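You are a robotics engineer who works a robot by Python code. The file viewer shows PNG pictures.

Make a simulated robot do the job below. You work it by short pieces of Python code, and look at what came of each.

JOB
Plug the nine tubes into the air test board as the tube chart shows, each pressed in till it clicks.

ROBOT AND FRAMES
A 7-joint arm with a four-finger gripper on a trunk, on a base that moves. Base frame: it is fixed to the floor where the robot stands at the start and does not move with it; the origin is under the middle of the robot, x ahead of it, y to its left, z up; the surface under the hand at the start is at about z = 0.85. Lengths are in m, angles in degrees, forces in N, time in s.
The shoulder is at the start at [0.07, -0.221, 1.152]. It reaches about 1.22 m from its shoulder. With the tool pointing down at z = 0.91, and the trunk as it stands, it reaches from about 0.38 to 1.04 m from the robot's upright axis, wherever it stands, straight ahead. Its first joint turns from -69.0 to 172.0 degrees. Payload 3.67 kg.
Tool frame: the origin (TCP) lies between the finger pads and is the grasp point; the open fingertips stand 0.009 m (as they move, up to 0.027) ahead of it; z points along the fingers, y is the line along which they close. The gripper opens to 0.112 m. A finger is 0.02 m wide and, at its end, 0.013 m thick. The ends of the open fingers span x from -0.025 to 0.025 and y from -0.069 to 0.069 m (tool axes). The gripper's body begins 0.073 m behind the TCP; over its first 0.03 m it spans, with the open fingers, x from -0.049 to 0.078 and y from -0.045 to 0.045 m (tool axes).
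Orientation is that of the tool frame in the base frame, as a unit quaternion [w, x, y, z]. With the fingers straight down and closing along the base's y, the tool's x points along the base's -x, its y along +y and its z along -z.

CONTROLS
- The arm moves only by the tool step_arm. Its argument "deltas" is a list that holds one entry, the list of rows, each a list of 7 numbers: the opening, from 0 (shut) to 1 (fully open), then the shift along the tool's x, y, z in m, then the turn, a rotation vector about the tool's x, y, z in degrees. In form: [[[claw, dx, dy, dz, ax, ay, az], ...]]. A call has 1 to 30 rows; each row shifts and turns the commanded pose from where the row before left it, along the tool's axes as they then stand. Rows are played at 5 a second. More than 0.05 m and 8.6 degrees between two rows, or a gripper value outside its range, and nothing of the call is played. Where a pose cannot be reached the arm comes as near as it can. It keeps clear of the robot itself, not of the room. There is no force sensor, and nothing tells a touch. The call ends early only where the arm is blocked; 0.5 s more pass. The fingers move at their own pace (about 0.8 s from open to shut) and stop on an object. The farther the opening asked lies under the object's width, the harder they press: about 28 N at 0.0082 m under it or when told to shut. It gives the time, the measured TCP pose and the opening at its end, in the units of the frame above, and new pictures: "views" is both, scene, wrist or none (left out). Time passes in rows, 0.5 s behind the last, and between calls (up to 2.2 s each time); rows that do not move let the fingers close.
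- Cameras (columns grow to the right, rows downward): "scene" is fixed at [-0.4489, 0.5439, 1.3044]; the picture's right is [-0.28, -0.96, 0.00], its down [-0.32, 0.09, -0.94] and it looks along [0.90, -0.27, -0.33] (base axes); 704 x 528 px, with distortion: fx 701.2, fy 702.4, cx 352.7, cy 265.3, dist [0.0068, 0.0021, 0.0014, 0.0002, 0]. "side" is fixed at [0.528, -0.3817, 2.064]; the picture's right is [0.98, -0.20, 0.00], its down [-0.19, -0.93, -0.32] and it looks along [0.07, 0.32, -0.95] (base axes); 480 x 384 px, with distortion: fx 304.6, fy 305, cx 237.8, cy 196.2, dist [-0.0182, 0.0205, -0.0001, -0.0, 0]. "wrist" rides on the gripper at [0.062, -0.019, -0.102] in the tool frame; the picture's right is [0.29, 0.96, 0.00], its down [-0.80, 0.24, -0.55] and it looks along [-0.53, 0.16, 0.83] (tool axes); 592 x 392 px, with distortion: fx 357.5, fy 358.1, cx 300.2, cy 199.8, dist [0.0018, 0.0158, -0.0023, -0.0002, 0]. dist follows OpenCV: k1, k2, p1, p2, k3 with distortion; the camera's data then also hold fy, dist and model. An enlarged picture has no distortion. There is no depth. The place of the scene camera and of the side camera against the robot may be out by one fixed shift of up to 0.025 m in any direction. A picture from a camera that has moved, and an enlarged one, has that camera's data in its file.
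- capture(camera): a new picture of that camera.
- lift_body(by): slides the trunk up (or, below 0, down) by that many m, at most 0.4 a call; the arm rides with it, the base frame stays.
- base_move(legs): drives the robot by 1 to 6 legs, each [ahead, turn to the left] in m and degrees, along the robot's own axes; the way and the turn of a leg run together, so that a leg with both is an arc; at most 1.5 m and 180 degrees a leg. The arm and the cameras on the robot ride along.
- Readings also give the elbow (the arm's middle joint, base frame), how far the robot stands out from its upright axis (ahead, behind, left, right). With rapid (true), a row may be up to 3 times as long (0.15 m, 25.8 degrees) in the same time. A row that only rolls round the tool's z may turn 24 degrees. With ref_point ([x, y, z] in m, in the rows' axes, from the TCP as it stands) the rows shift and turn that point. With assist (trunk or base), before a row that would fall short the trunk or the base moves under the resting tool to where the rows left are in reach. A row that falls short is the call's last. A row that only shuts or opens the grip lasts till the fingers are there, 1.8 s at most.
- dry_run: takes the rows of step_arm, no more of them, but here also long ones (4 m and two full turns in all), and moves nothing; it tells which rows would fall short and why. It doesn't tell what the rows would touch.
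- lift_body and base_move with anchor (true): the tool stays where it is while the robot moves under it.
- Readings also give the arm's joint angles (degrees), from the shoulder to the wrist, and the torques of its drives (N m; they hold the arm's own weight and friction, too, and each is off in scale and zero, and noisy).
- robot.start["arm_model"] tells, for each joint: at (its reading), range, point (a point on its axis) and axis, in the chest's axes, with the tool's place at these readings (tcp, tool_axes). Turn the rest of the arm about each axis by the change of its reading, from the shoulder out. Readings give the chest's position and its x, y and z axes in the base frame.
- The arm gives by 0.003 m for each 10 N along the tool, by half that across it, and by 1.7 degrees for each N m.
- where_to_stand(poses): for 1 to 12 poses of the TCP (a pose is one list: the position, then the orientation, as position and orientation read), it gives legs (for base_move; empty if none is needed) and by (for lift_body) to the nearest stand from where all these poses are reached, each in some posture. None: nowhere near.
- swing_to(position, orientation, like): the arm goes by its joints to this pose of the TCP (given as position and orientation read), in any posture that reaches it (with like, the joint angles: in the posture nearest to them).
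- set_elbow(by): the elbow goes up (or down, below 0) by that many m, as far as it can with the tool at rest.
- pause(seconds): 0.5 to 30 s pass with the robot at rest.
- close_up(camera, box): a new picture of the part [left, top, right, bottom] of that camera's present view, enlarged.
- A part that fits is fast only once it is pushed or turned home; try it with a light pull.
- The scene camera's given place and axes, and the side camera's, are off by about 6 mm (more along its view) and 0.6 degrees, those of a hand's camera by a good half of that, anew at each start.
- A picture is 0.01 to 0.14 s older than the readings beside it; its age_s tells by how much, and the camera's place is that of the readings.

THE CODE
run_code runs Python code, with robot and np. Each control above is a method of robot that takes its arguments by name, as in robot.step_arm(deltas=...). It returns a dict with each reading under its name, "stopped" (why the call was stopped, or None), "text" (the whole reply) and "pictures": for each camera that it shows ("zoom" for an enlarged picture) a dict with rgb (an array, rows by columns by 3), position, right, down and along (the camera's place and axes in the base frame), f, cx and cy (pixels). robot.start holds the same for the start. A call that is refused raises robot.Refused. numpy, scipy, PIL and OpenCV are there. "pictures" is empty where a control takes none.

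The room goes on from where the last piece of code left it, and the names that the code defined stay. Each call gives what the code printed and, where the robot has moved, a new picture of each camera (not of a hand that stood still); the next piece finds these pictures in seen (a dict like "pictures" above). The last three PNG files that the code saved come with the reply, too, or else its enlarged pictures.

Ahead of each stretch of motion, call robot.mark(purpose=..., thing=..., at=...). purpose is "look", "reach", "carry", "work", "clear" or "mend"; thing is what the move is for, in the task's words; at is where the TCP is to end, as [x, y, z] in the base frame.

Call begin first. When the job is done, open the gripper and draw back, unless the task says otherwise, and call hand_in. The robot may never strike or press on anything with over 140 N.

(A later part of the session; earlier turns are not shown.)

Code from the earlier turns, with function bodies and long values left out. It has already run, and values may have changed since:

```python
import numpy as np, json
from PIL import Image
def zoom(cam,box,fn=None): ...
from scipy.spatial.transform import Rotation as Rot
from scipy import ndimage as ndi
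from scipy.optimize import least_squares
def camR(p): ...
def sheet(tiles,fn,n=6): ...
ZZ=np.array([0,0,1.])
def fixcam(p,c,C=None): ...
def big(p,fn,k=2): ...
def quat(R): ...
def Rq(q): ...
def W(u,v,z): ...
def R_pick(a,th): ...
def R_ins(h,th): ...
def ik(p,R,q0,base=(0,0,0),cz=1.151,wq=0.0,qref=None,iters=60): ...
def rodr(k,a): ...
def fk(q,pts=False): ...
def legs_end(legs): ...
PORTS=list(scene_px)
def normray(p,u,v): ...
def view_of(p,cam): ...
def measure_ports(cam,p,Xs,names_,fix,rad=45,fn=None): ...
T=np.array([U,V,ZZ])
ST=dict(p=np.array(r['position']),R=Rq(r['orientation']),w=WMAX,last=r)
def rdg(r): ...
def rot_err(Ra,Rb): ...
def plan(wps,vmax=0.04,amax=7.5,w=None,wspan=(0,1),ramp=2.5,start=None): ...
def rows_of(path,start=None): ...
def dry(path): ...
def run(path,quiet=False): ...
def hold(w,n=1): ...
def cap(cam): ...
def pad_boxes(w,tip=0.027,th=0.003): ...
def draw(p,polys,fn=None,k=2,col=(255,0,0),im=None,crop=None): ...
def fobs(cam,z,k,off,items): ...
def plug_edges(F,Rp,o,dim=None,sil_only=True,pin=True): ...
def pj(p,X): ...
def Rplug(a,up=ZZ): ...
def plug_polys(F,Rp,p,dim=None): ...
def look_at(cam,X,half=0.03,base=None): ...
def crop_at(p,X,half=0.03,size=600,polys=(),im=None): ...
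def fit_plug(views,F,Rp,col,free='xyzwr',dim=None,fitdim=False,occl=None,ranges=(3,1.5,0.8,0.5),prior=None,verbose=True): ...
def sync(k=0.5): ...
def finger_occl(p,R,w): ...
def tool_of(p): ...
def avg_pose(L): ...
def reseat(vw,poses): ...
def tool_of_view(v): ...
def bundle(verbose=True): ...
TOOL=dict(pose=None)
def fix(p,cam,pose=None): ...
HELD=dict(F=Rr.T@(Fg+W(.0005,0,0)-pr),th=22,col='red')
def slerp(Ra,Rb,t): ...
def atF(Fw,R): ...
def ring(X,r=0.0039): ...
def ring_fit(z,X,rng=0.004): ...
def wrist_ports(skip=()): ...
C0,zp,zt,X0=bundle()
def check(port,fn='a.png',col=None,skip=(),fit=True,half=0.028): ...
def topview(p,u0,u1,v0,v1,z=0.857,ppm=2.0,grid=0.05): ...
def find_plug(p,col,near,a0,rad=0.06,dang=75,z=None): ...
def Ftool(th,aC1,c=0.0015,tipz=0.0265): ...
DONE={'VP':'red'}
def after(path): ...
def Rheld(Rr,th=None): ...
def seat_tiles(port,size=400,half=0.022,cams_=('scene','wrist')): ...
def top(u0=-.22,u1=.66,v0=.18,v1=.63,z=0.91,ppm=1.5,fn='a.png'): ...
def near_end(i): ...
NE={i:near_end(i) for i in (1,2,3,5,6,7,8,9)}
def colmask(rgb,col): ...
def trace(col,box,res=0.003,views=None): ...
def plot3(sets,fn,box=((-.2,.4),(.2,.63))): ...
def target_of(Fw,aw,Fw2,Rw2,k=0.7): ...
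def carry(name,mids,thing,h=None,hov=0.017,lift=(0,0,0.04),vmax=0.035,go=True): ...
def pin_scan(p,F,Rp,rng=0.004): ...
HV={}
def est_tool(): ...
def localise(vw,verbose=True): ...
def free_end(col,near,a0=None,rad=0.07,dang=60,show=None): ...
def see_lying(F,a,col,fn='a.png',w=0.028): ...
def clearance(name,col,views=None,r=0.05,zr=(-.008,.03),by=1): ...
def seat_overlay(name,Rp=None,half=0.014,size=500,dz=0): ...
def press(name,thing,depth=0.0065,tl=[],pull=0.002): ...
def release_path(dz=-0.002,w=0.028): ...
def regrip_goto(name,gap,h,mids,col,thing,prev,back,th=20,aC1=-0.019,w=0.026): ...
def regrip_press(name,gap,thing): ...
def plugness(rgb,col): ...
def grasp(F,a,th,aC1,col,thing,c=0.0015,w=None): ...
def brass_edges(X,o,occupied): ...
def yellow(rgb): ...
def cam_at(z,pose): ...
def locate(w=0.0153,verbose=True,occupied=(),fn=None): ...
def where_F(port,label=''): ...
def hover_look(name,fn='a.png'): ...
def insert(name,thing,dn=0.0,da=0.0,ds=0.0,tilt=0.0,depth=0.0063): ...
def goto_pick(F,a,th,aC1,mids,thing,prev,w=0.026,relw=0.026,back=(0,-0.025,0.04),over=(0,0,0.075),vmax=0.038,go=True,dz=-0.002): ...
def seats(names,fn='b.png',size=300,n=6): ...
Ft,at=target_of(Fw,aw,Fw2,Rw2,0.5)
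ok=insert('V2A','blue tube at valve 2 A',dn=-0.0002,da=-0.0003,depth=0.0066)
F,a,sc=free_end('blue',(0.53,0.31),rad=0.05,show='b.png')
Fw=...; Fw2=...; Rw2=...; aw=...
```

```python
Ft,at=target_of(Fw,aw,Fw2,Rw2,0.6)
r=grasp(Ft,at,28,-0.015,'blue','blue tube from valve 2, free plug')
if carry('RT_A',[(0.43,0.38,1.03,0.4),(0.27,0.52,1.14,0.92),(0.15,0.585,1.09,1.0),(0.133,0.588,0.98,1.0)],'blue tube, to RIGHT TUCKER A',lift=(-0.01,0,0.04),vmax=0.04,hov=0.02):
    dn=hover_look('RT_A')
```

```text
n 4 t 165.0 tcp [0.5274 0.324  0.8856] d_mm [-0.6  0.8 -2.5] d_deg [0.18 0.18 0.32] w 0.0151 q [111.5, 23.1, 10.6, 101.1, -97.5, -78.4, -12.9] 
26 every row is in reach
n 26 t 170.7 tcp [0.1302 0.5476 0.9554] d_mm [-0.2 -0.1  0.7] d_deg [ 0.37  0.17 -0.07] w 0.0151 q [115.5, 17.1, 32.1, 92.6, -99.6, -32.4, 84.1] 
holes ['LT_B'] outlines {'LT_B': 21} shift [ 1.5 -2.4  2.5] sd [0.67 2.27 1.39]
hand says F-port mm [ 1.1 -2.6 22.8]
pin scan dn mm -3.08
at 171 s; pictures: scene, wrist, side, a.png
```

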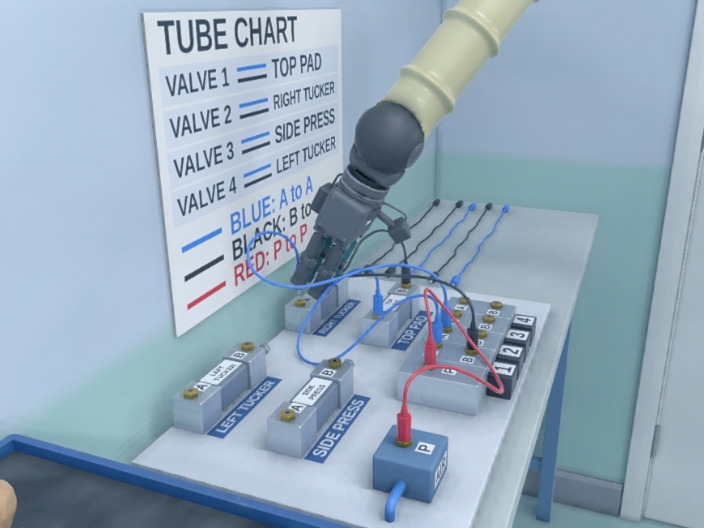

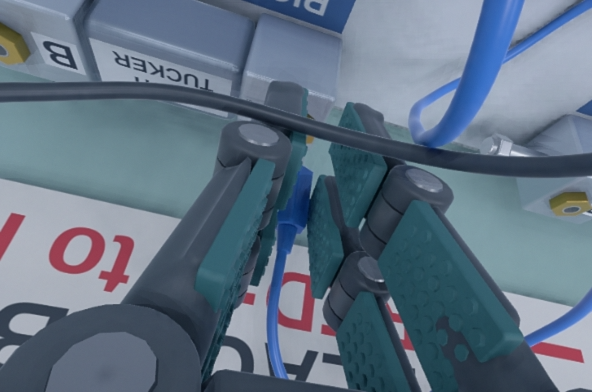

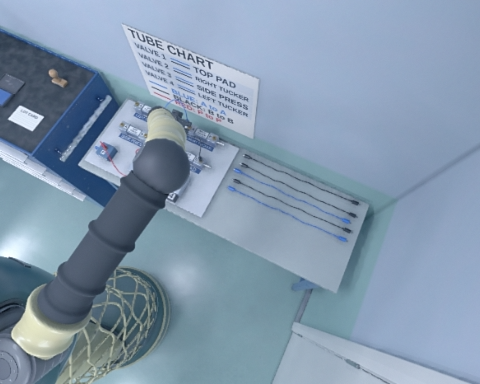

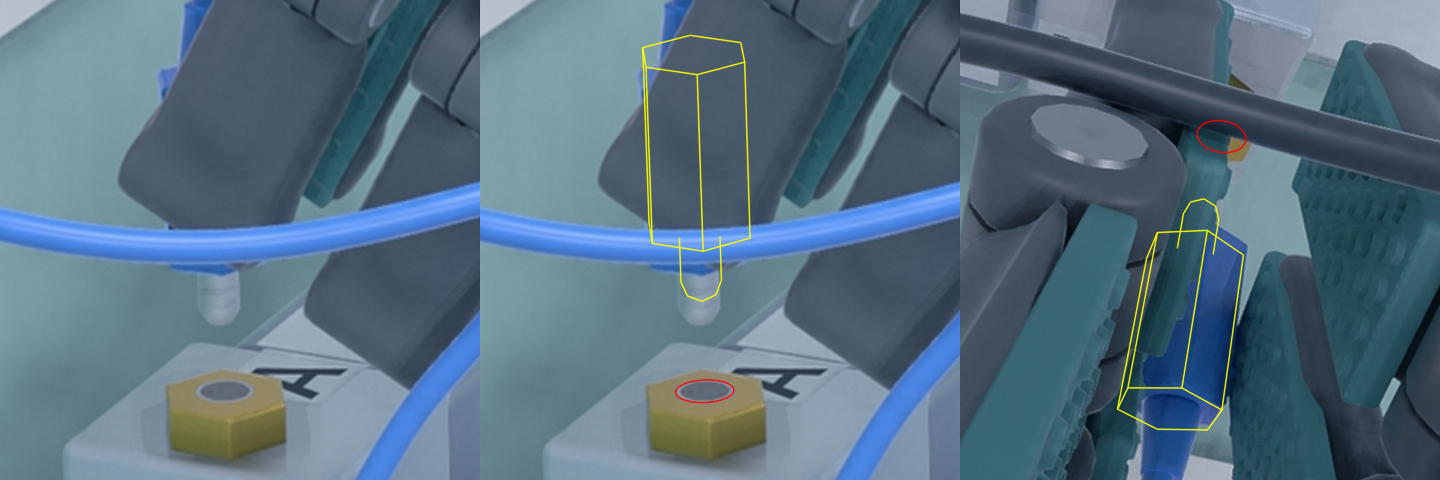

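```python
def rob(r): return np.sign(r)*np.sqrt(np.log1p(r*r))
def locate(w=0.0153,verbose=True,occupied=(),fn=None):
    p,R=est_tool(); pw=cap('wrist'); pf=fix(pw,'wrist'); zs={}; rings={}; sp=1.4 if ST.get('contact') else 1.0
    for k in PORTS:
        c=(X0[k]-pf['position'])@camR(pf)
        if c[2]<0.03 or abs(c[0]/c[2])>.85 or abs(c[1]/c[2])>.56: continue
        z=look_at('wrist',X0[k]-.002*ZZ,0.018,pw)
        if z is None: continue
        zs[k]=(z,yellow(z['rgb']))
        if k not in DONE and k not in occupied:
            Xs,q=ring_fit(z,X0[k],0.005)
            if Xs is not None: rings[k]=pj(z,Xs)[0]
    def ap(x): return p+x[:3]*1e-3,Rot.from_rotvec(np.radians(x[3:])).as_matrix()@R
    x=np.zeros(6); M=[]
    def rs(x):
        pose=ap(x); r=[x[:3]/sp,x[3:]/0.2]
        for k,uv in rings.items():
            z=cam_at(zs[k][0],pose); r.append((pj(z,X0[k])[0]-uv)*np.linalg.norm(X0[k]-z['position'])/z['f']/0.00012)
        for k,Xs,tg,nr,ppm in M: r.append(rob(((pj(cam_at(zs[k][0],pose),Xs)-tg)*nr).sum(1)/ppm/0.4)*min(1,(5/len(Xs))**.5))
        return np.concatenate(r)
    if rings: x=least_squares(rs,x).x
    for rg in((1.0,.5) if len(rings)>=2 else (2.5,1.2,.7)):
        pose=ap(x); oc=finger_occl(*pose,w); M=[]
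        for k,(z,mp) in zs.items():
            if k in rings: continue
            z=cam_at(z,pose); o=z['position']; ppm=z['f']/((X0[k]-o)@z['along'])/1000; cen=pj(z,X0[k]-.003*ZZ)[0]; L_=[]
            for a,b in brass_edges(X0[k],o,k in DONE or k in occupied):
                A,B=pj(z,[a,b]); L=np.linalg.norm(B-A)
                if L<4: continue
                nr=np.array([A[1]-B[1],B[0]-A[0]])/L; nr*=np.sign(nr@((A+B)/2-cen))
                for f in(.2,.4,.6,.8):
                    Xs=a+f*(b-a)
                    if oc(o,Xs): continue
                    q=pj(z,Xs)[0]; s=np.arange(-rg*ppm-3,rg*ppm+3,.25); xy=q+np.outer(s,nr)
                    if xy.min()<1 or xy[:,0].max()>mp.shape[1]-2 or xy[:,1].max()>mp.shape[0]-2: continue
                    v=ndi.map_coordinates(mp,[xy[:,1],xy[:,0]],order=1); g=v[:-12]-v[12:]; j=np.argmax(g)
                    if g[j]<.25 or j in(0,len(g)-1): continue
                    L_.append((Xs,q+s[j+6]*nr,nr))
            if len(L_)>=2: M.append((k,*[np.array(t) for t in zip(*L_)],ppm))
        so=least_squares(rs,x); x=so.x
    TOOL['pose']=ap(x); sd=np.sqrt(np.diag(T@np.linalg.inv(so.jac.T@so.jac)[:3,:3]@T.T))
    if verbose: print('holes',list(rings),'outlines',{m[0]:len(m[1]) for m in M},'shift',np.round(T@x[:3],1),'sd',np.round(sd,2))
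    TOOL['n']=len(rings)+len(M); return TOOL['pose']
def hover_look(name,fn='a.png'):
    port=X0[name]; pr,Rr=locate(); Fh=pr+Rr@HELD['F']; Rp=Rheld(Rr); print('hand says F-port mm',np.round(T@(Fh-port)*1e3,1))
    vs={c:look_at(c,Fh-0.004*Rp[:,2],0.04) for c in('scene','wrist')}
    off,s=pin_scan(vs['scene'],Fh,Rp,0.003); dn=off/(s@Rp[:,0]); print('pin scan dn mm',round(dn*1e3,2))
    c=Fh-0.001*ZZ; pl=lambda p:plug_polys(Fh+dn*Rp[:,0],Rp,p)+[(ring(port),(255,0,0))]
    sheet([crop_at(vs['scene'],c,0.032,480),crop_at(vs['scene'],c,0.032,480,polys=pl(vs['scene'])),crop_at(vs['wrist'],c,0.035,480,polys=pl(vs['wrist'])+[(np.array(e),(255,120,0)) for e in brass_edges(port,vs['wrist']['position'],False)])],fn,3)
    HV.update(vs=vs,Fh=Fh,Rp=Rp,dn=dn); return dn
dn=hover_look('RT_A')
```

```text
holes ['LT_B'] outlines {'RT_B': 16} shift [-1.5  0.   0.2] sd [0.48 0.26 0.22]
hand says F-port mm [-2.  -0.2 20.4]
pin scan dn mm 0.51
at 171 s; pictures: a.png
```

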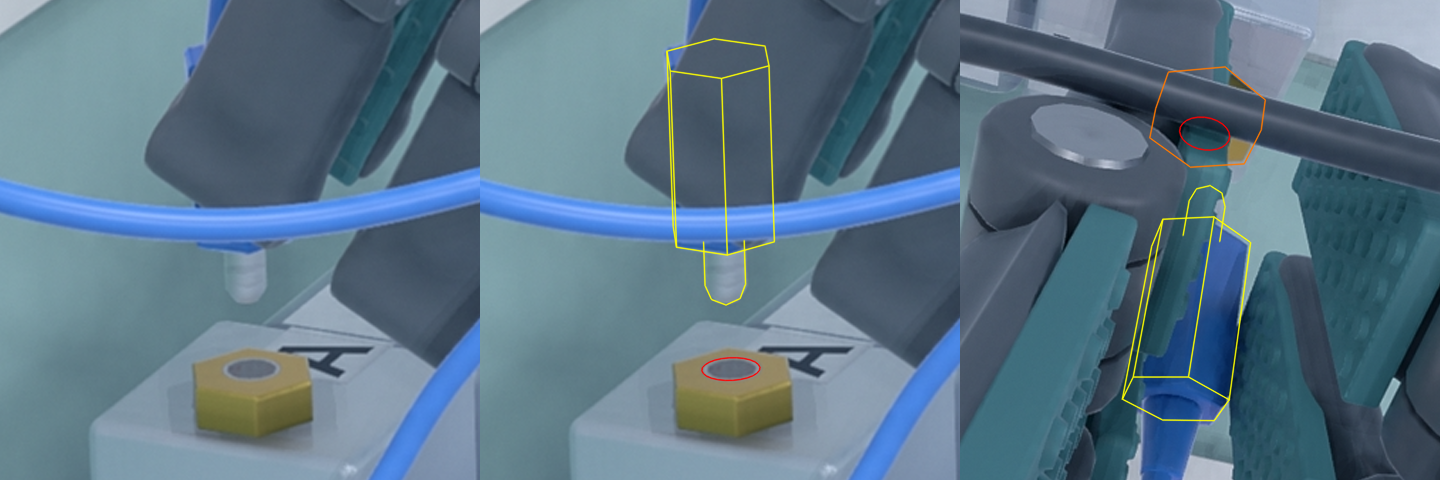

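```python
ok=insert('RT_A','blue tube at RIGHT TUCKER A',dn=0.0005,da=-0.0002,depth=0.0066)
```

```text
entered? F-port mm [-0.  -0.2  6.4] marks 2 torque1 49.02
pressed F-port mm [-0.1  0.2  0.3] marks 2 torque1 45.09
pulled F-port mm [-0.  -0.1  0.2] marks 2 torque1 58.03
HOLDS
at 173 s; pictures: scene, wrist, side, a.png
```

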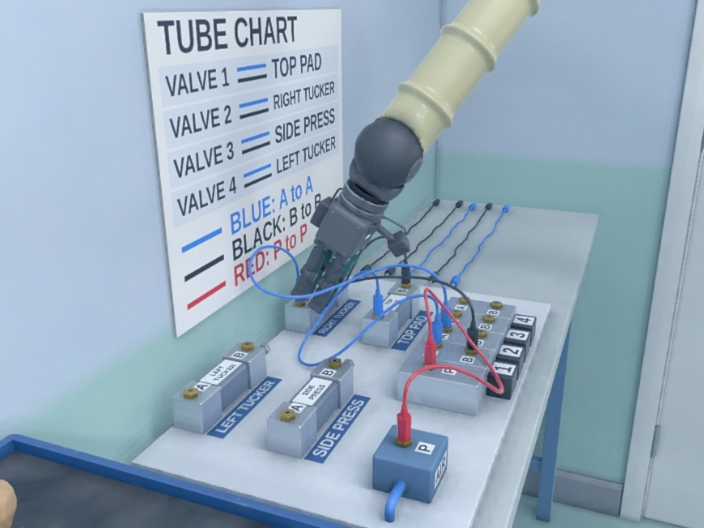

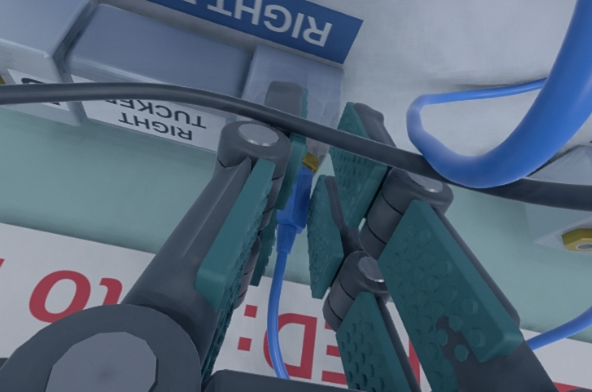

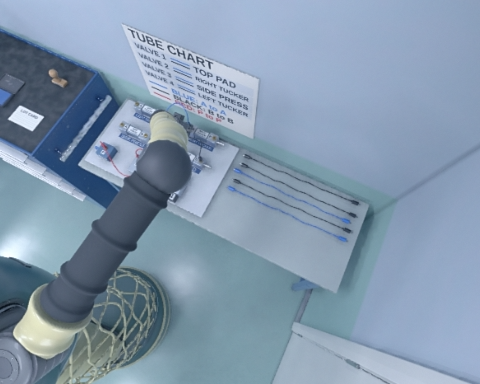

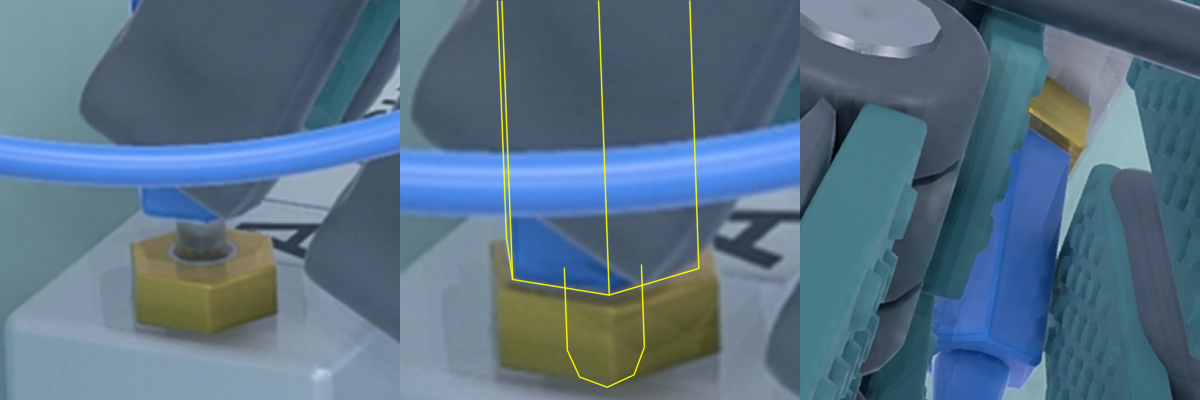

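```python
F,a=NE[6]
if ok and goto_pick(F,a,20,-0.016,[(0.14,0.51,1.10,0.03),(0.32,0.47,1.11,0.5)],'black tube for valve 2, near plug','blue tube at RIGHT TUCKER A',back=(0,-0.02,0.045),over=(-0.005,0.0,0.08)):
    Fw,aw,Fw2,Rw2=see_lying(F,a,'black',w=0.026)
    p1=top(-.2,.33,.24,.64,z=0.95,ppm=1.6,fn='b.png'); p2=look_at('scene',W(.10,.46,.96),0.16); Image.fromarray(p2['rgb']).save('c.png')
```

```text
25 every row is in reach
n 25 t 179.6 tcp [0.4429 0.4588 0.9066] d_mm [ 1.9 -0.1  0.8] d_deg [-0.12  0.06 -0.28] w 0.0261 q [85.1, 54.7, 55.8, 62.9, 3.0, -74.7, 58.0] 
edges [33] median mm 0.088 inl 0.97
plug [0.4049 0.4581 0.8567] yaw -176.7 shift mm [-0.7 -0.4  0. ] | free fit [0.4057 0.4578 0.8577] [-0.9983 -0.0583  0.0009]
at 180 s; pictures: scene, wrist, side, a.png, b.png, c.png
```

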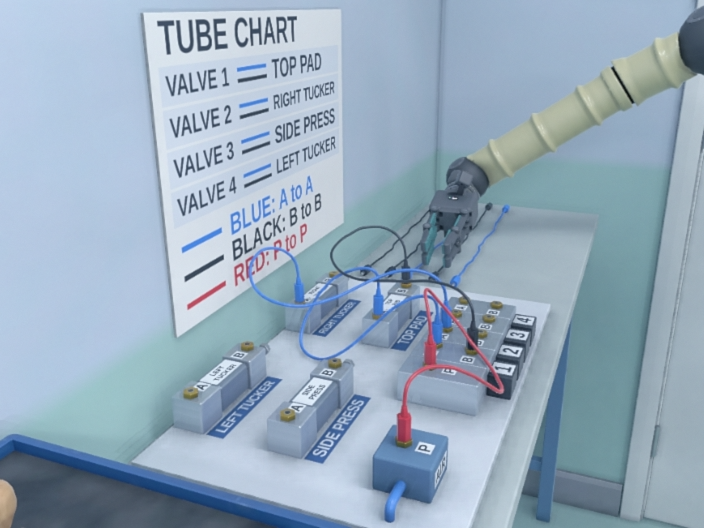

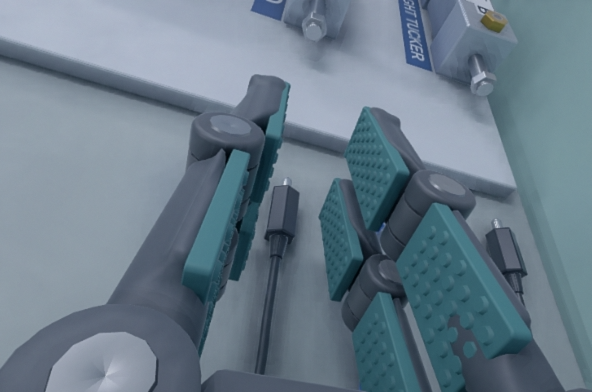

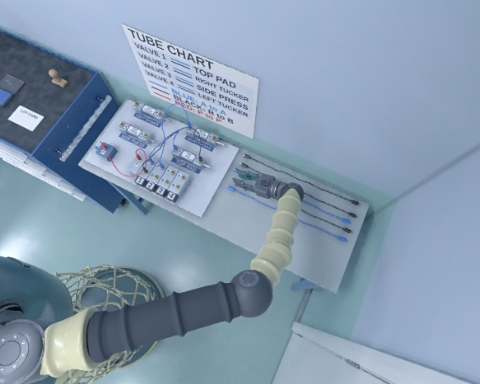

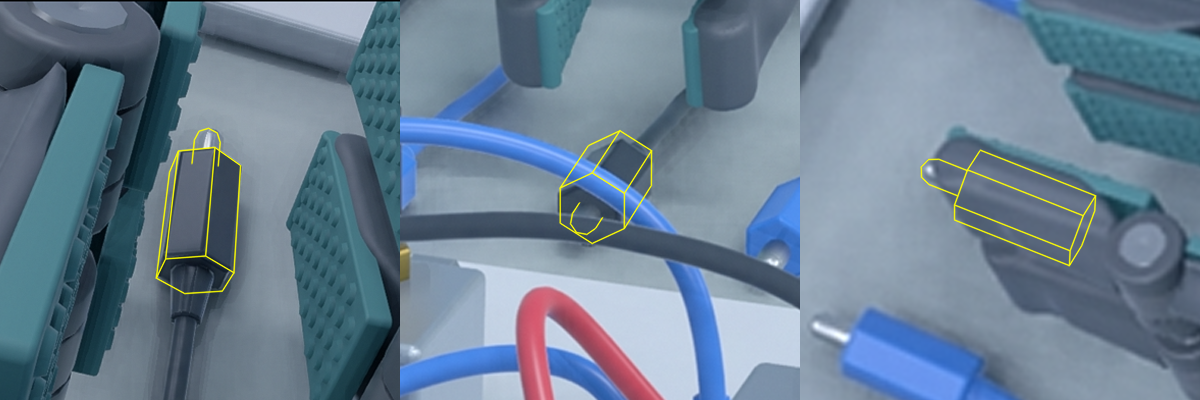

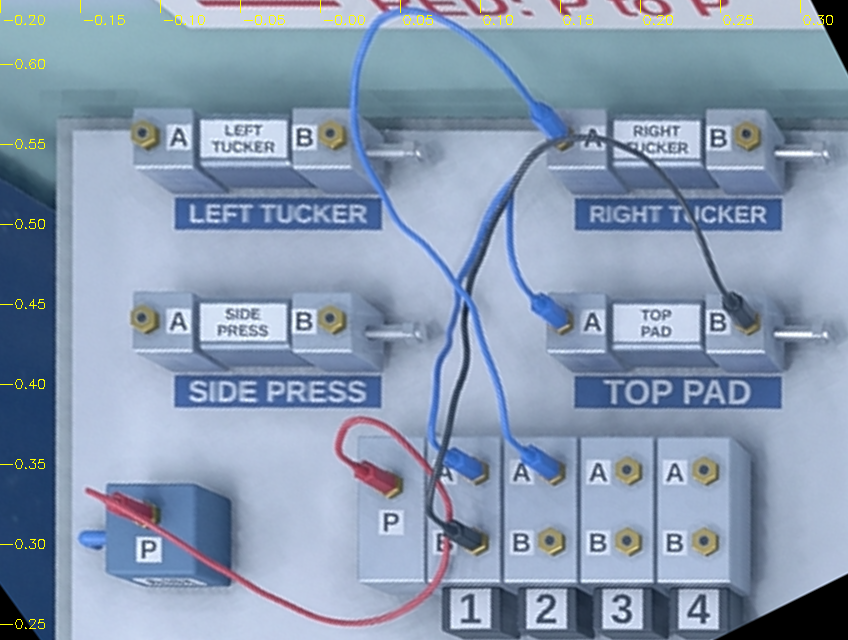

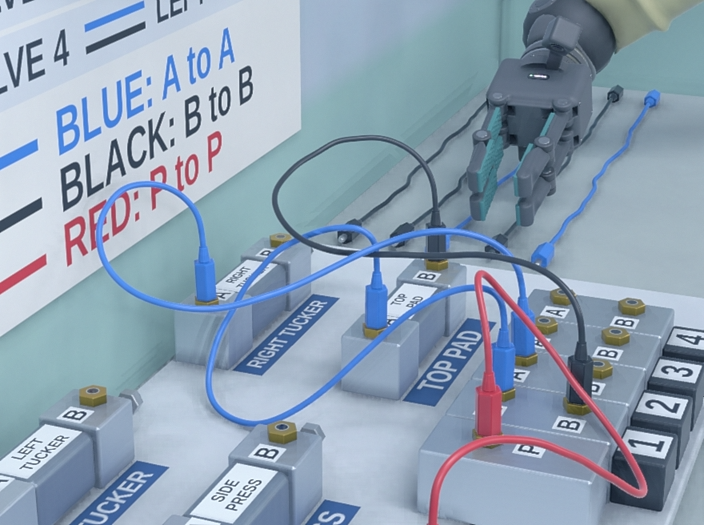

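```python
def plugness(rgb,col):
    im=rgb.astype(np.float32); R_,G_,B_=im[...,0],im[...,1],im[...,2]; s=im.mean(-1)+15
    if col=='red': return np.clip((R_-G_)/s/0.5,-.2,1)
    if col=='blue': return np.clip((B_-R_)/s/0.9,0,1)
    if rgb.shape[1]==592: return np.clip(1-(s-55)/110,0,1)
    return np.clip((145-im.mean(-1))/55,0,1)*np.clip((0.62-(B_-R_)/s)/.15,0,1)
F,a=NE[5]; Rg=R_pick(a,18); pg=F-Rg@Ftool(18,-0.0172); pre=pg+0.02*ZZ-0.002*a
robot.mark(purpose='reach',thing='blue tube for valve 3, near plug',at=list(pg)); run(plan([(pre,Rg)],vmax=0.02,ramp=1.5))
Fw,aw,Fw2,Rw2=see_lying(F,a,'blue',w=0.026)
Ft,at=target_of(Fw,aw,Fw2,Rw2,0.5)
assert np.linalg.norm(Ft-F)<0.004
r=grasp(Ft,at,18,-0.0172,'blue','blue tube for valve 3, near plug',w=0.024)
if carry('V3A',[(0.345,0.385,0.945,0.5),(0.28,0.362,0.938,0.95),(0.225,0.359,0.928,1.0)],'blue tube, to valve 3 A',vmax=0.03):
    dn=hover_look('V3A',fn='b.png')
```

```text
n 4 t 180.8 tcp [0.4379 0.419  0.9027] d_mm [ 0.9 -0.2 -0.5] d_deg [-0.06  0.19 -0.18] w 0.0261 q [85.5, 58.5, 55.2, 69.4, 3.3, -72.7, 56.0] 
edges [33] median mm 0.023 inl 1.0
plug [0.4001 0.4179 0.8567] yaw -179.0 shift mm [-0.1 -0.6  0. ] | free fit [0.4    0.4179 0.8565] [-0.9997 -0.0131 -0.0229]
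n 4 t 182.6 tcp [0.4362 0.4173 0.8841] d_mm [ 1.8 -1.1  0.8] d_deg [ 0.17 -0.16 -0.24] w 0.0153 q [83.9, 57.5, 54.9, 68.3, 4.0, -72.5, 54.4] 
23 every row is in reach
n 23 t 188.1 tcp [0.1758 0.331  0.9606] d_mm [ 0.8 -1.4  0.9] d_deg [-0.03 -0.12 -0.1 ] w 0.0153 q [119.1, 33.5, 37.1, 120.5, -108.5, -46.3, 91.9] 
holes ['V4A', 'V4B', 'V3B', 'V2B'] outlines {'V3A': 8, 'V1A': 11, 'V1B': 16, 'VP': 8} shift [ 0.3 -0.3  0.8] sd [0.11 0.15 0.14]
hand says F-port mm [ 0.4 -0.6 18.1]
pin scan dn mm -0.51
at 188 s; pictures: scene, wrist, side, a.png, b.png
```

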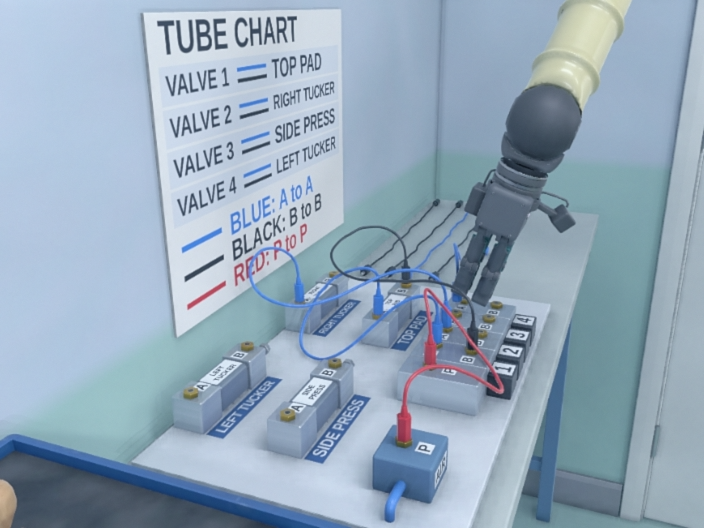

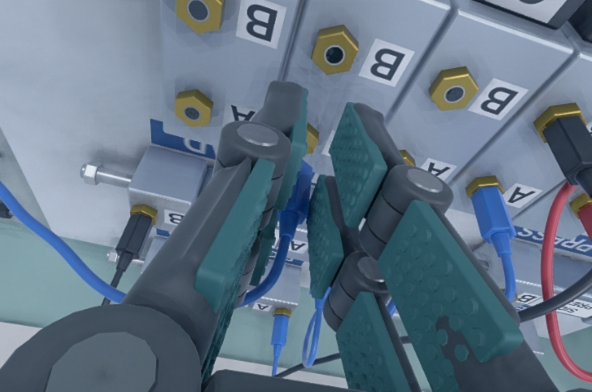

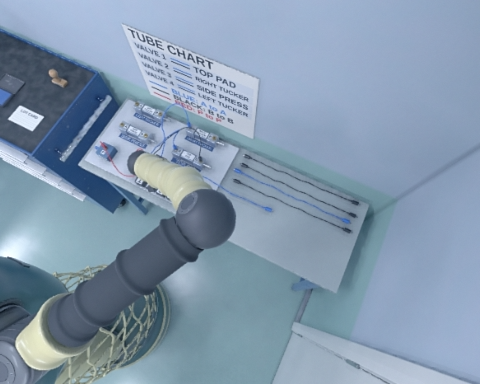

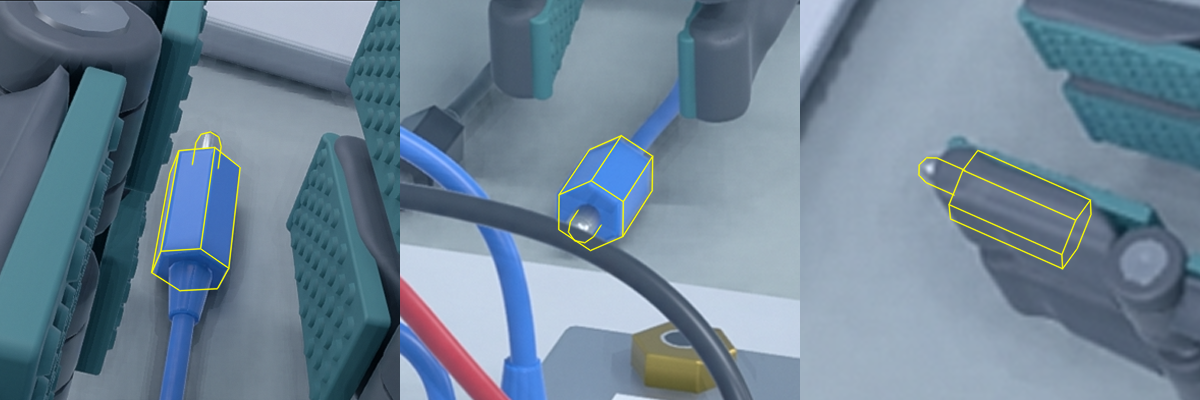

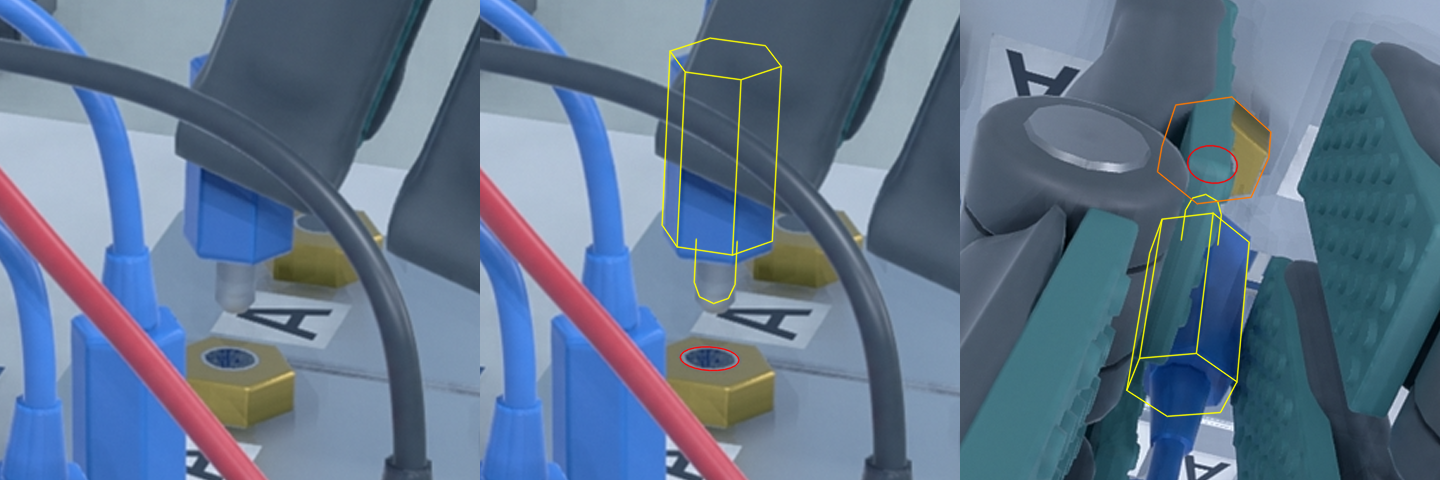

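```python
ok=insert('V3A','blue tube at valve 3 A',dn=-0.0005,da=0.0012,depth=0.0064)
F,a,sc=free_end('blue',(0.58,0.39),rad=0.04)
```

```text
entered? F-port mm [0.3 0.4 5.7] marks 7 torque1 38.8
pressed F-port mm [0.1 0.8 0.2] marks 7 torque1 34.25
pulled F-port mm [0.1 0.7 0.1] marks 7 torque1 45.82
HOLDS
free end [0.6041 0.4071 0.8567] yaw 5.4 score 0.72 70
at 191 s; pictures: scene, wrist, side, a.png
```

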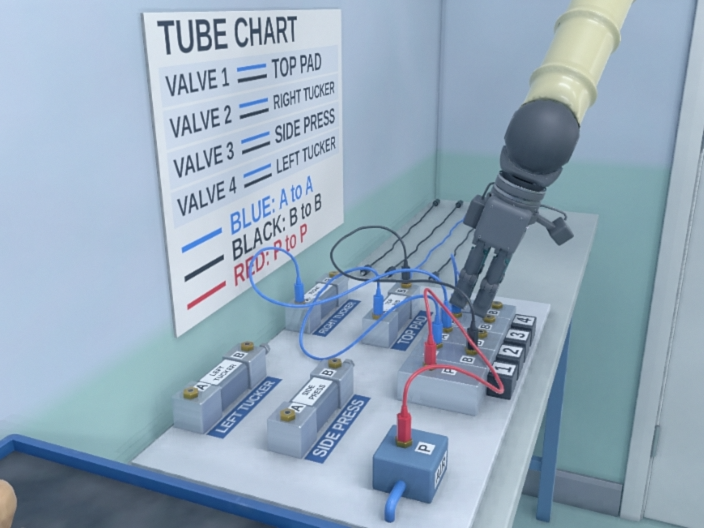

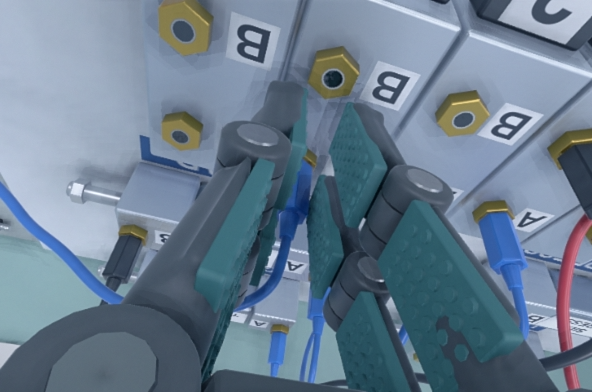

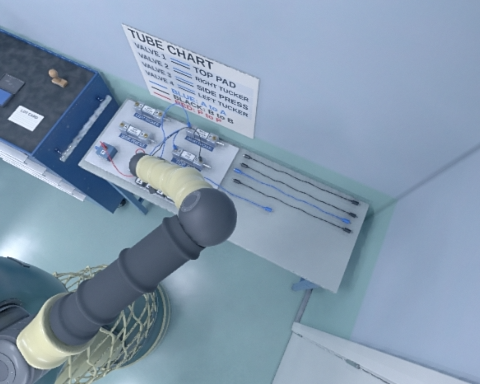

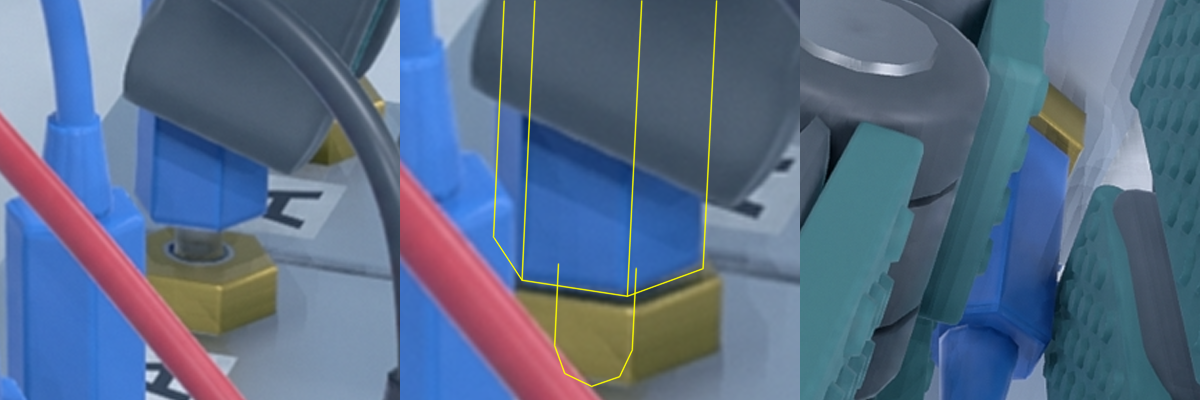

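```python
if ok and sc>0.5 and goto_pick(F,a,28,-0.015,[(0.33,0.32,1.05,0.45)],'blue tube from valve 3, free plug','blue tube at valve 3 A',over=(-0.02,-0.01,0.075)):
    Fw,aw,Fw2,Rw2=see_lying(F,a,'blue',w=0.026)
    Ft,at=target_of(Fw,aw,Fw2,Rw2,0.6); assert np.linalg.norm(Ft-F)<0.005
    r=grasp(Ft,at,28,-0.015,'blue','blue tube from valve 3, free plug')
    if carry('SP_A',[(0.46,0.43,1.03,0.35),(0.25,0.48,1.15,0.85),(0.02,0.51,1.12,1.0),(-0.125,0.475,1.0,1.0)],'blue tube, to SIDE PRESS A',lift=(-0.01,0,0.04),vmax=0.042,hov=0.02):
        dn=hover_look('SP_A',fn='b.png')
```

```text
21 every row is in reach
n 21 t 196.7 tcp [0.5762 0.4054 0.9066] d_mm [ 1.6  1.1 -1.1] d_deg [0.09 0.3  0.06] w 0.026 q [112.1, 26.6, 10.8, 94.8, -108.5, -74.5, -23.6] 
edges [40] median mm 0.018 inl 1.0
plug [0.6035 0.4051 0.8567] yaw 5.3 shift mm [-0.6 -2.   0. ] | free fit [0.6026 0.4053 0.858 ] [ 0.996   0.0855 -0.0258]
n 4 t 198.1 tcp [0.5774 0.4047 0.8874] d_mm [1.2 2.1 0.4] d_deg [ 0.19  0.17 -0.3 ] w 0.0152 q [109.9, 26.0, 10.7, 93.4, -108.2, -73.9, -22.6] 
30 every row is in reach
n 30 t 204.5 tcp [-0.1385  0.4284  0.9525] d_mm [ 1.1  0.  -2.2] d_deg [-0.   -0.09  0.08] w 0.0152 q [114.8, -3.9, 41.5, 94.2, -99.2, -43.3, 105.2] 
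holes ['LT_B'] outlines {'SP_B': 18, 'SP_A': 11} shift [-0.1 -0.4 -0.2] sd [0.27 0.42 0.42]
hand says F-port mm [ 0.3 -0.5 19.2]
pin scan dn mm -0.34
at 204 s; pictures: scene, wrist, side, a.png, b.png
```

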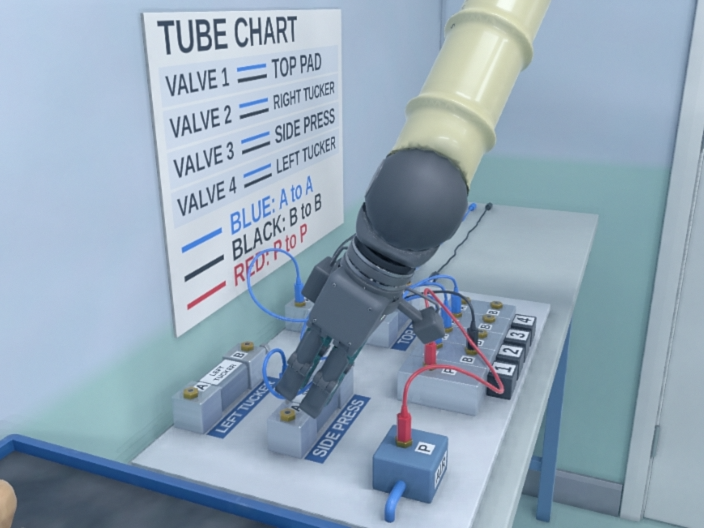

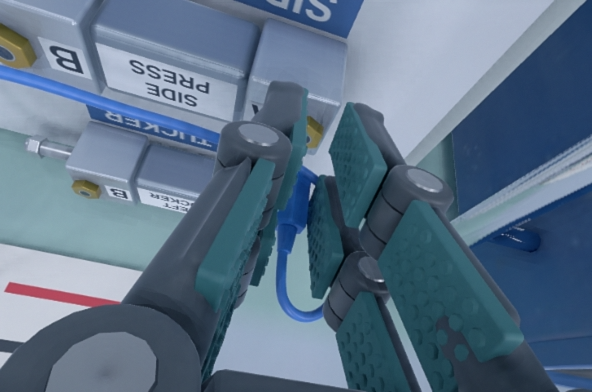

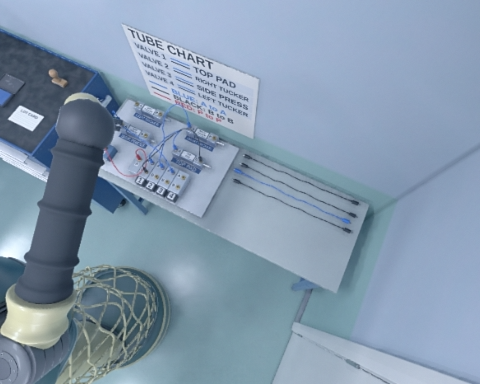

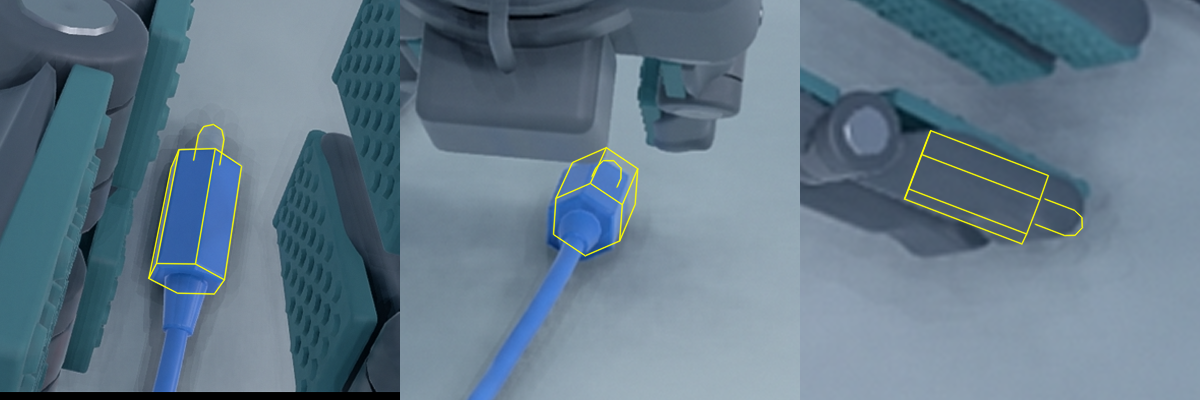

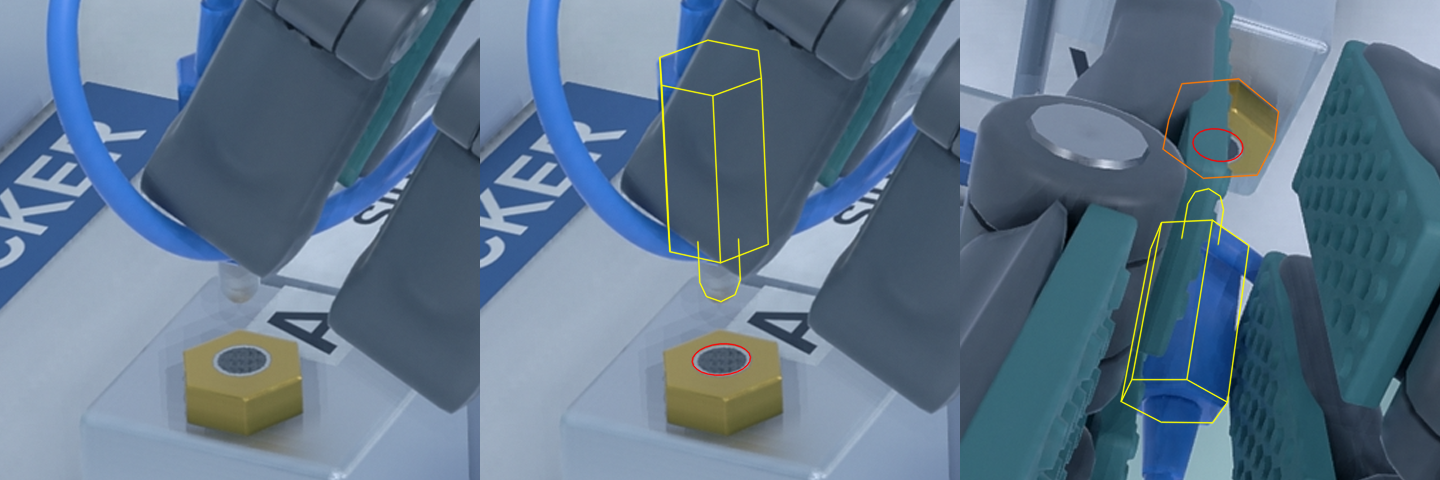

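```python
clearance('SP_A','blue',[look_at('scene',X0['SP_A']+W(.02,0,.02),.06),fix(zoom('wrist',[60,60,400,330]),'wrist')],zr=(-.012,.017),by=0)
p=look_at('side',X0['SP_A']+W(.05,0,0),.09); Image.fromarray(p['rgb']).save('a.png')
```

```text
u -15 v 41.0 47.0 z -8.0 -4.0
u -10 v 39.0 50.0 z -12.0 3.0
u -5 v 23.0 42.0 z 1.0 17.0
u 0 v 2.0 5.0 z 16.0 17.0
u 35 v -9.0 -8.0 z 16.0 17.0
u 40 v -10.0 37.0 z -12.0 17.0
u 45 v 30.0 38.0 z -12.0 -10.0
at 204 s; pictures: a.png
```

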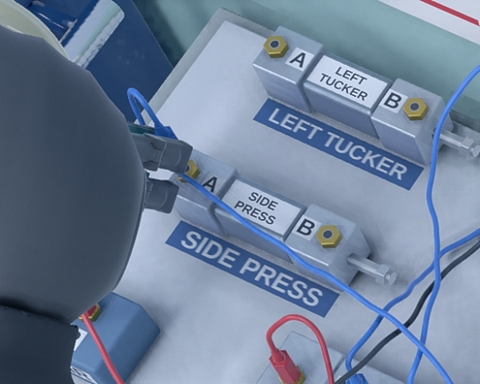

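```python
c=X0['SP_A']+W(.01,0,.015); vS=look_at('scene',c,.05); vW=fix(zoom('wrist',[120,60,400,245]),'wrist'); vD=look_at('side',c,.04)
print('scene+side'); clearance('SP_A','blue',[vS,vD],zr=(-.006,.05),by=0)
print('wrist+side'); clearance('SP_A','blue',[vW,vD],zr=(-.006,.05),by=0)
pr,Rr=TOOL['pose']; sheet([crop_at(v,c,.04,500,polys=plug_polys(HV['Fh'],HV['Rp'],v)) for v in(vS,vW,vD)],'a.png',3)
```

```text
scene+side
u -50 v 18.0 31.0 z 8.0 32.0
u -45 v 15.0 29.0 z 11.0 36.0
u -40 v 12.0 26.0 z 14.0 40.0
u -35 v 9.0 23.0 z 17.0 42.0
u -30 v 6.0 20.0 z 20.0 50.0
u -25 v 3.0 17.0 z 23.0 50.0
u -20 v 0.0 14.0 z 27.0 50.0
u -15 v -2.0 12.0 z 27.0 50.0
u -10 v 4.0 13.0 z 24.0 44.0
u -5 v 1.0 11.0 z 26.0 50.0
u 0 v 0.0 8.0 z 37.0 50.0
u 5 v 2.0 5.0 z 44.0 50.0
u 15 v -15.0 -13.0 z 19.0 23.0
u 20 v -17.0 -13.0 z 19.0 28.0
u 25 v -17.0 -12.0 z 17.0 27.0
u 30 v -16.0 -14.0 z 21.0 24.0
u 35 v -25.0 -24.0 z 49.0 50.0
u 40 v -26.0 50.0 z 17.0 50.0
u 45 v -26.0 50.0 z 19.0 48.0
wrist+side
u -5 v -1.0 11.0 z 26.0 45.0
u 0 v 3.0 8.0 z 36.0 46.0
u 5 v 1.0 5.0 z 44.0 46.0
u 35 v -21.0 -16.0 z 22.0 29.0
u 40 v -22.0 -17.0 z 22.0 29.0
u 45 v -23.0 -18.0 z 23.0 30.0
at 204 s; pictures: a.png
```

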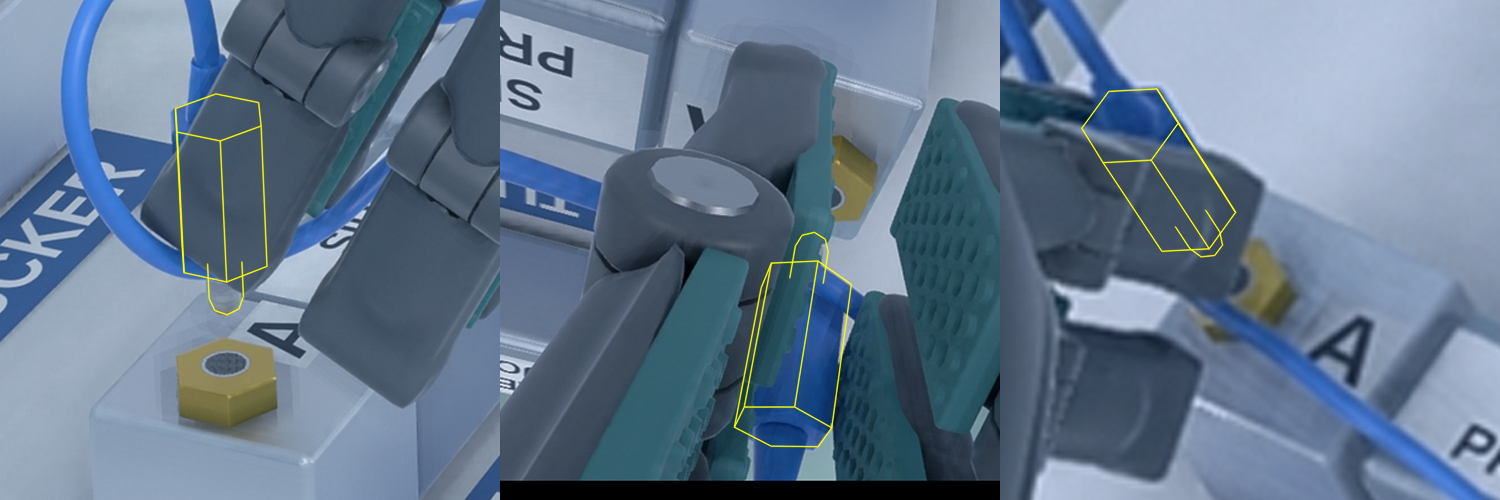

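```python
pr,Rr=locate(); ok=insert('SP_A','blue tube at SIDE PRESS A',dn=-0.0003,da=0.0,depth=0.0066)
```

```text
holes ['LT_B'] outlines {'SP_B': 18, 'SP_A': 11} shift [-0.1 -0.4 -0.2] sd [0.27 0.42 0.42]
entered? F-port mm [-0.6  0.4  6.4] marks 2 torque1 46.33
pressed F-port mm [-0.4  0.3  0.8] marks 2 torque1 41.32
pulled F-port mm [-0.2  0.2  0.5] marks 2 torque1 55.58
HOLDS
at 207 s; pictures: scene, wrist, side, a.png
```

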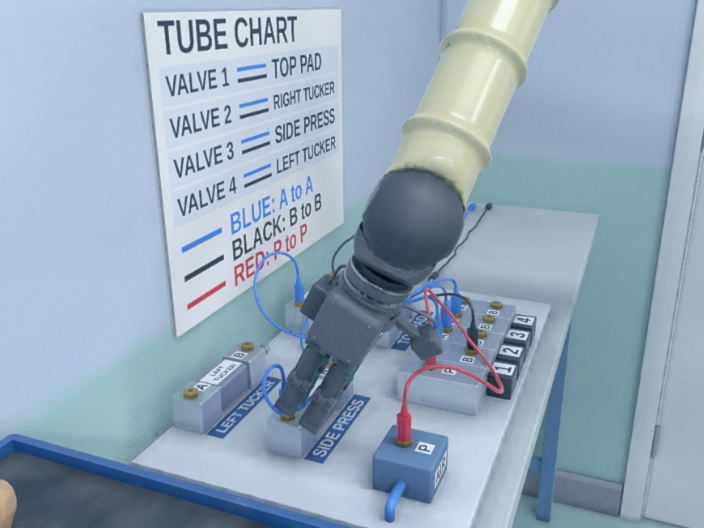

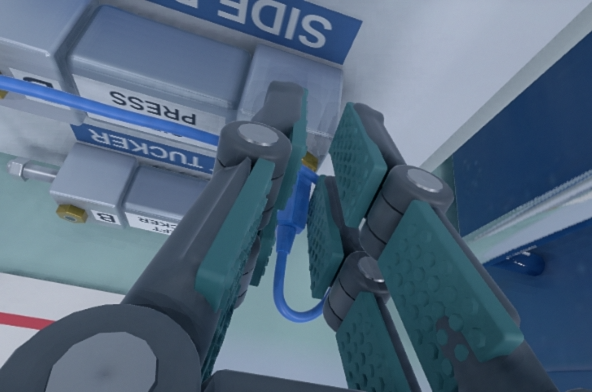

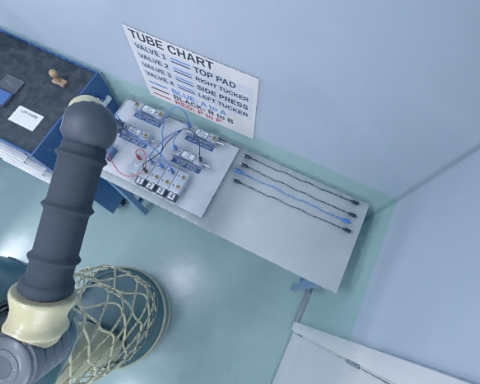

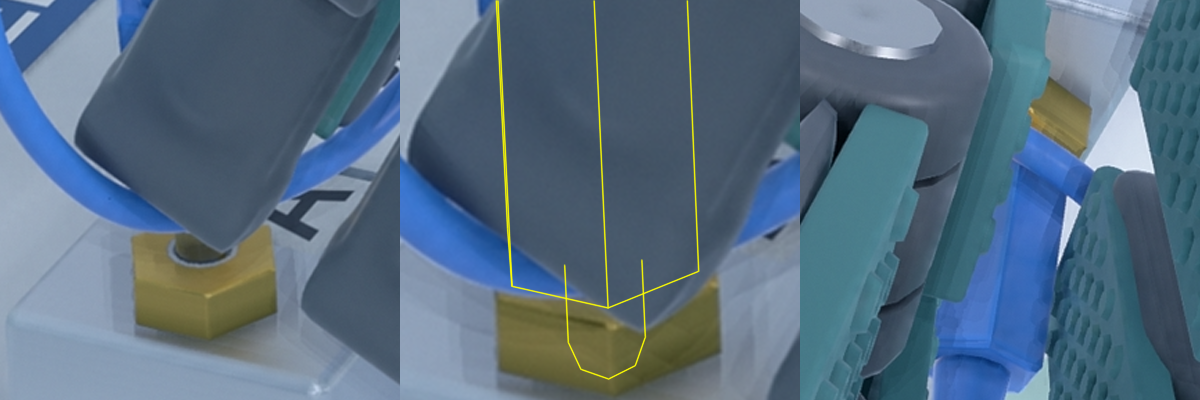

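```python
F,a=NE[6]
if goto_pick(F,a,20,-0.016,[(-0.11,0.41,1.09,0.03),(0.12,0.43,1.13,0.35),(0.33,0.45,1.10,0.7)],'black tube for valve 2, near plug','blue tube at SIDE PRESS A',back=(0,-0.02,0.045),over=(-0.005,0.0,0.08),vmax=0.042):
    Fw,aw,Fw2,Rw2=see_lying(F,a,'black',w=0.026)
    seats(['SP_A','RT_A','V2A','V3A']); p2=look_at('scene',W(.04,.44,.95),0.16); Image.fromarray(p2['rgb']).save('c.png')
```

```text
25 every row is in reach
n 25 t 218.0 tcp [0.4423 0.4623 0.9054] d_mm [ 1.4  3.4 -0.4] d_deg [0.18 0.2  0.22] w 0.026 q [81.7, 55.4, 62.6, 62.3, -1.5, -75.2, 60.3] 
edges [28] median mm 0.032 inl 0.93
plug [0.4058 0.4572 0.8567] yaw 179.9 shift mm [ 0.3 -1.2  0. ] | free fit [0.4057 0.4573 0.8562] [-0.9986  0.0043 -0.0529]
at 218 s; pictures: scene, wrist, side, a.png, b.png, c.png
```

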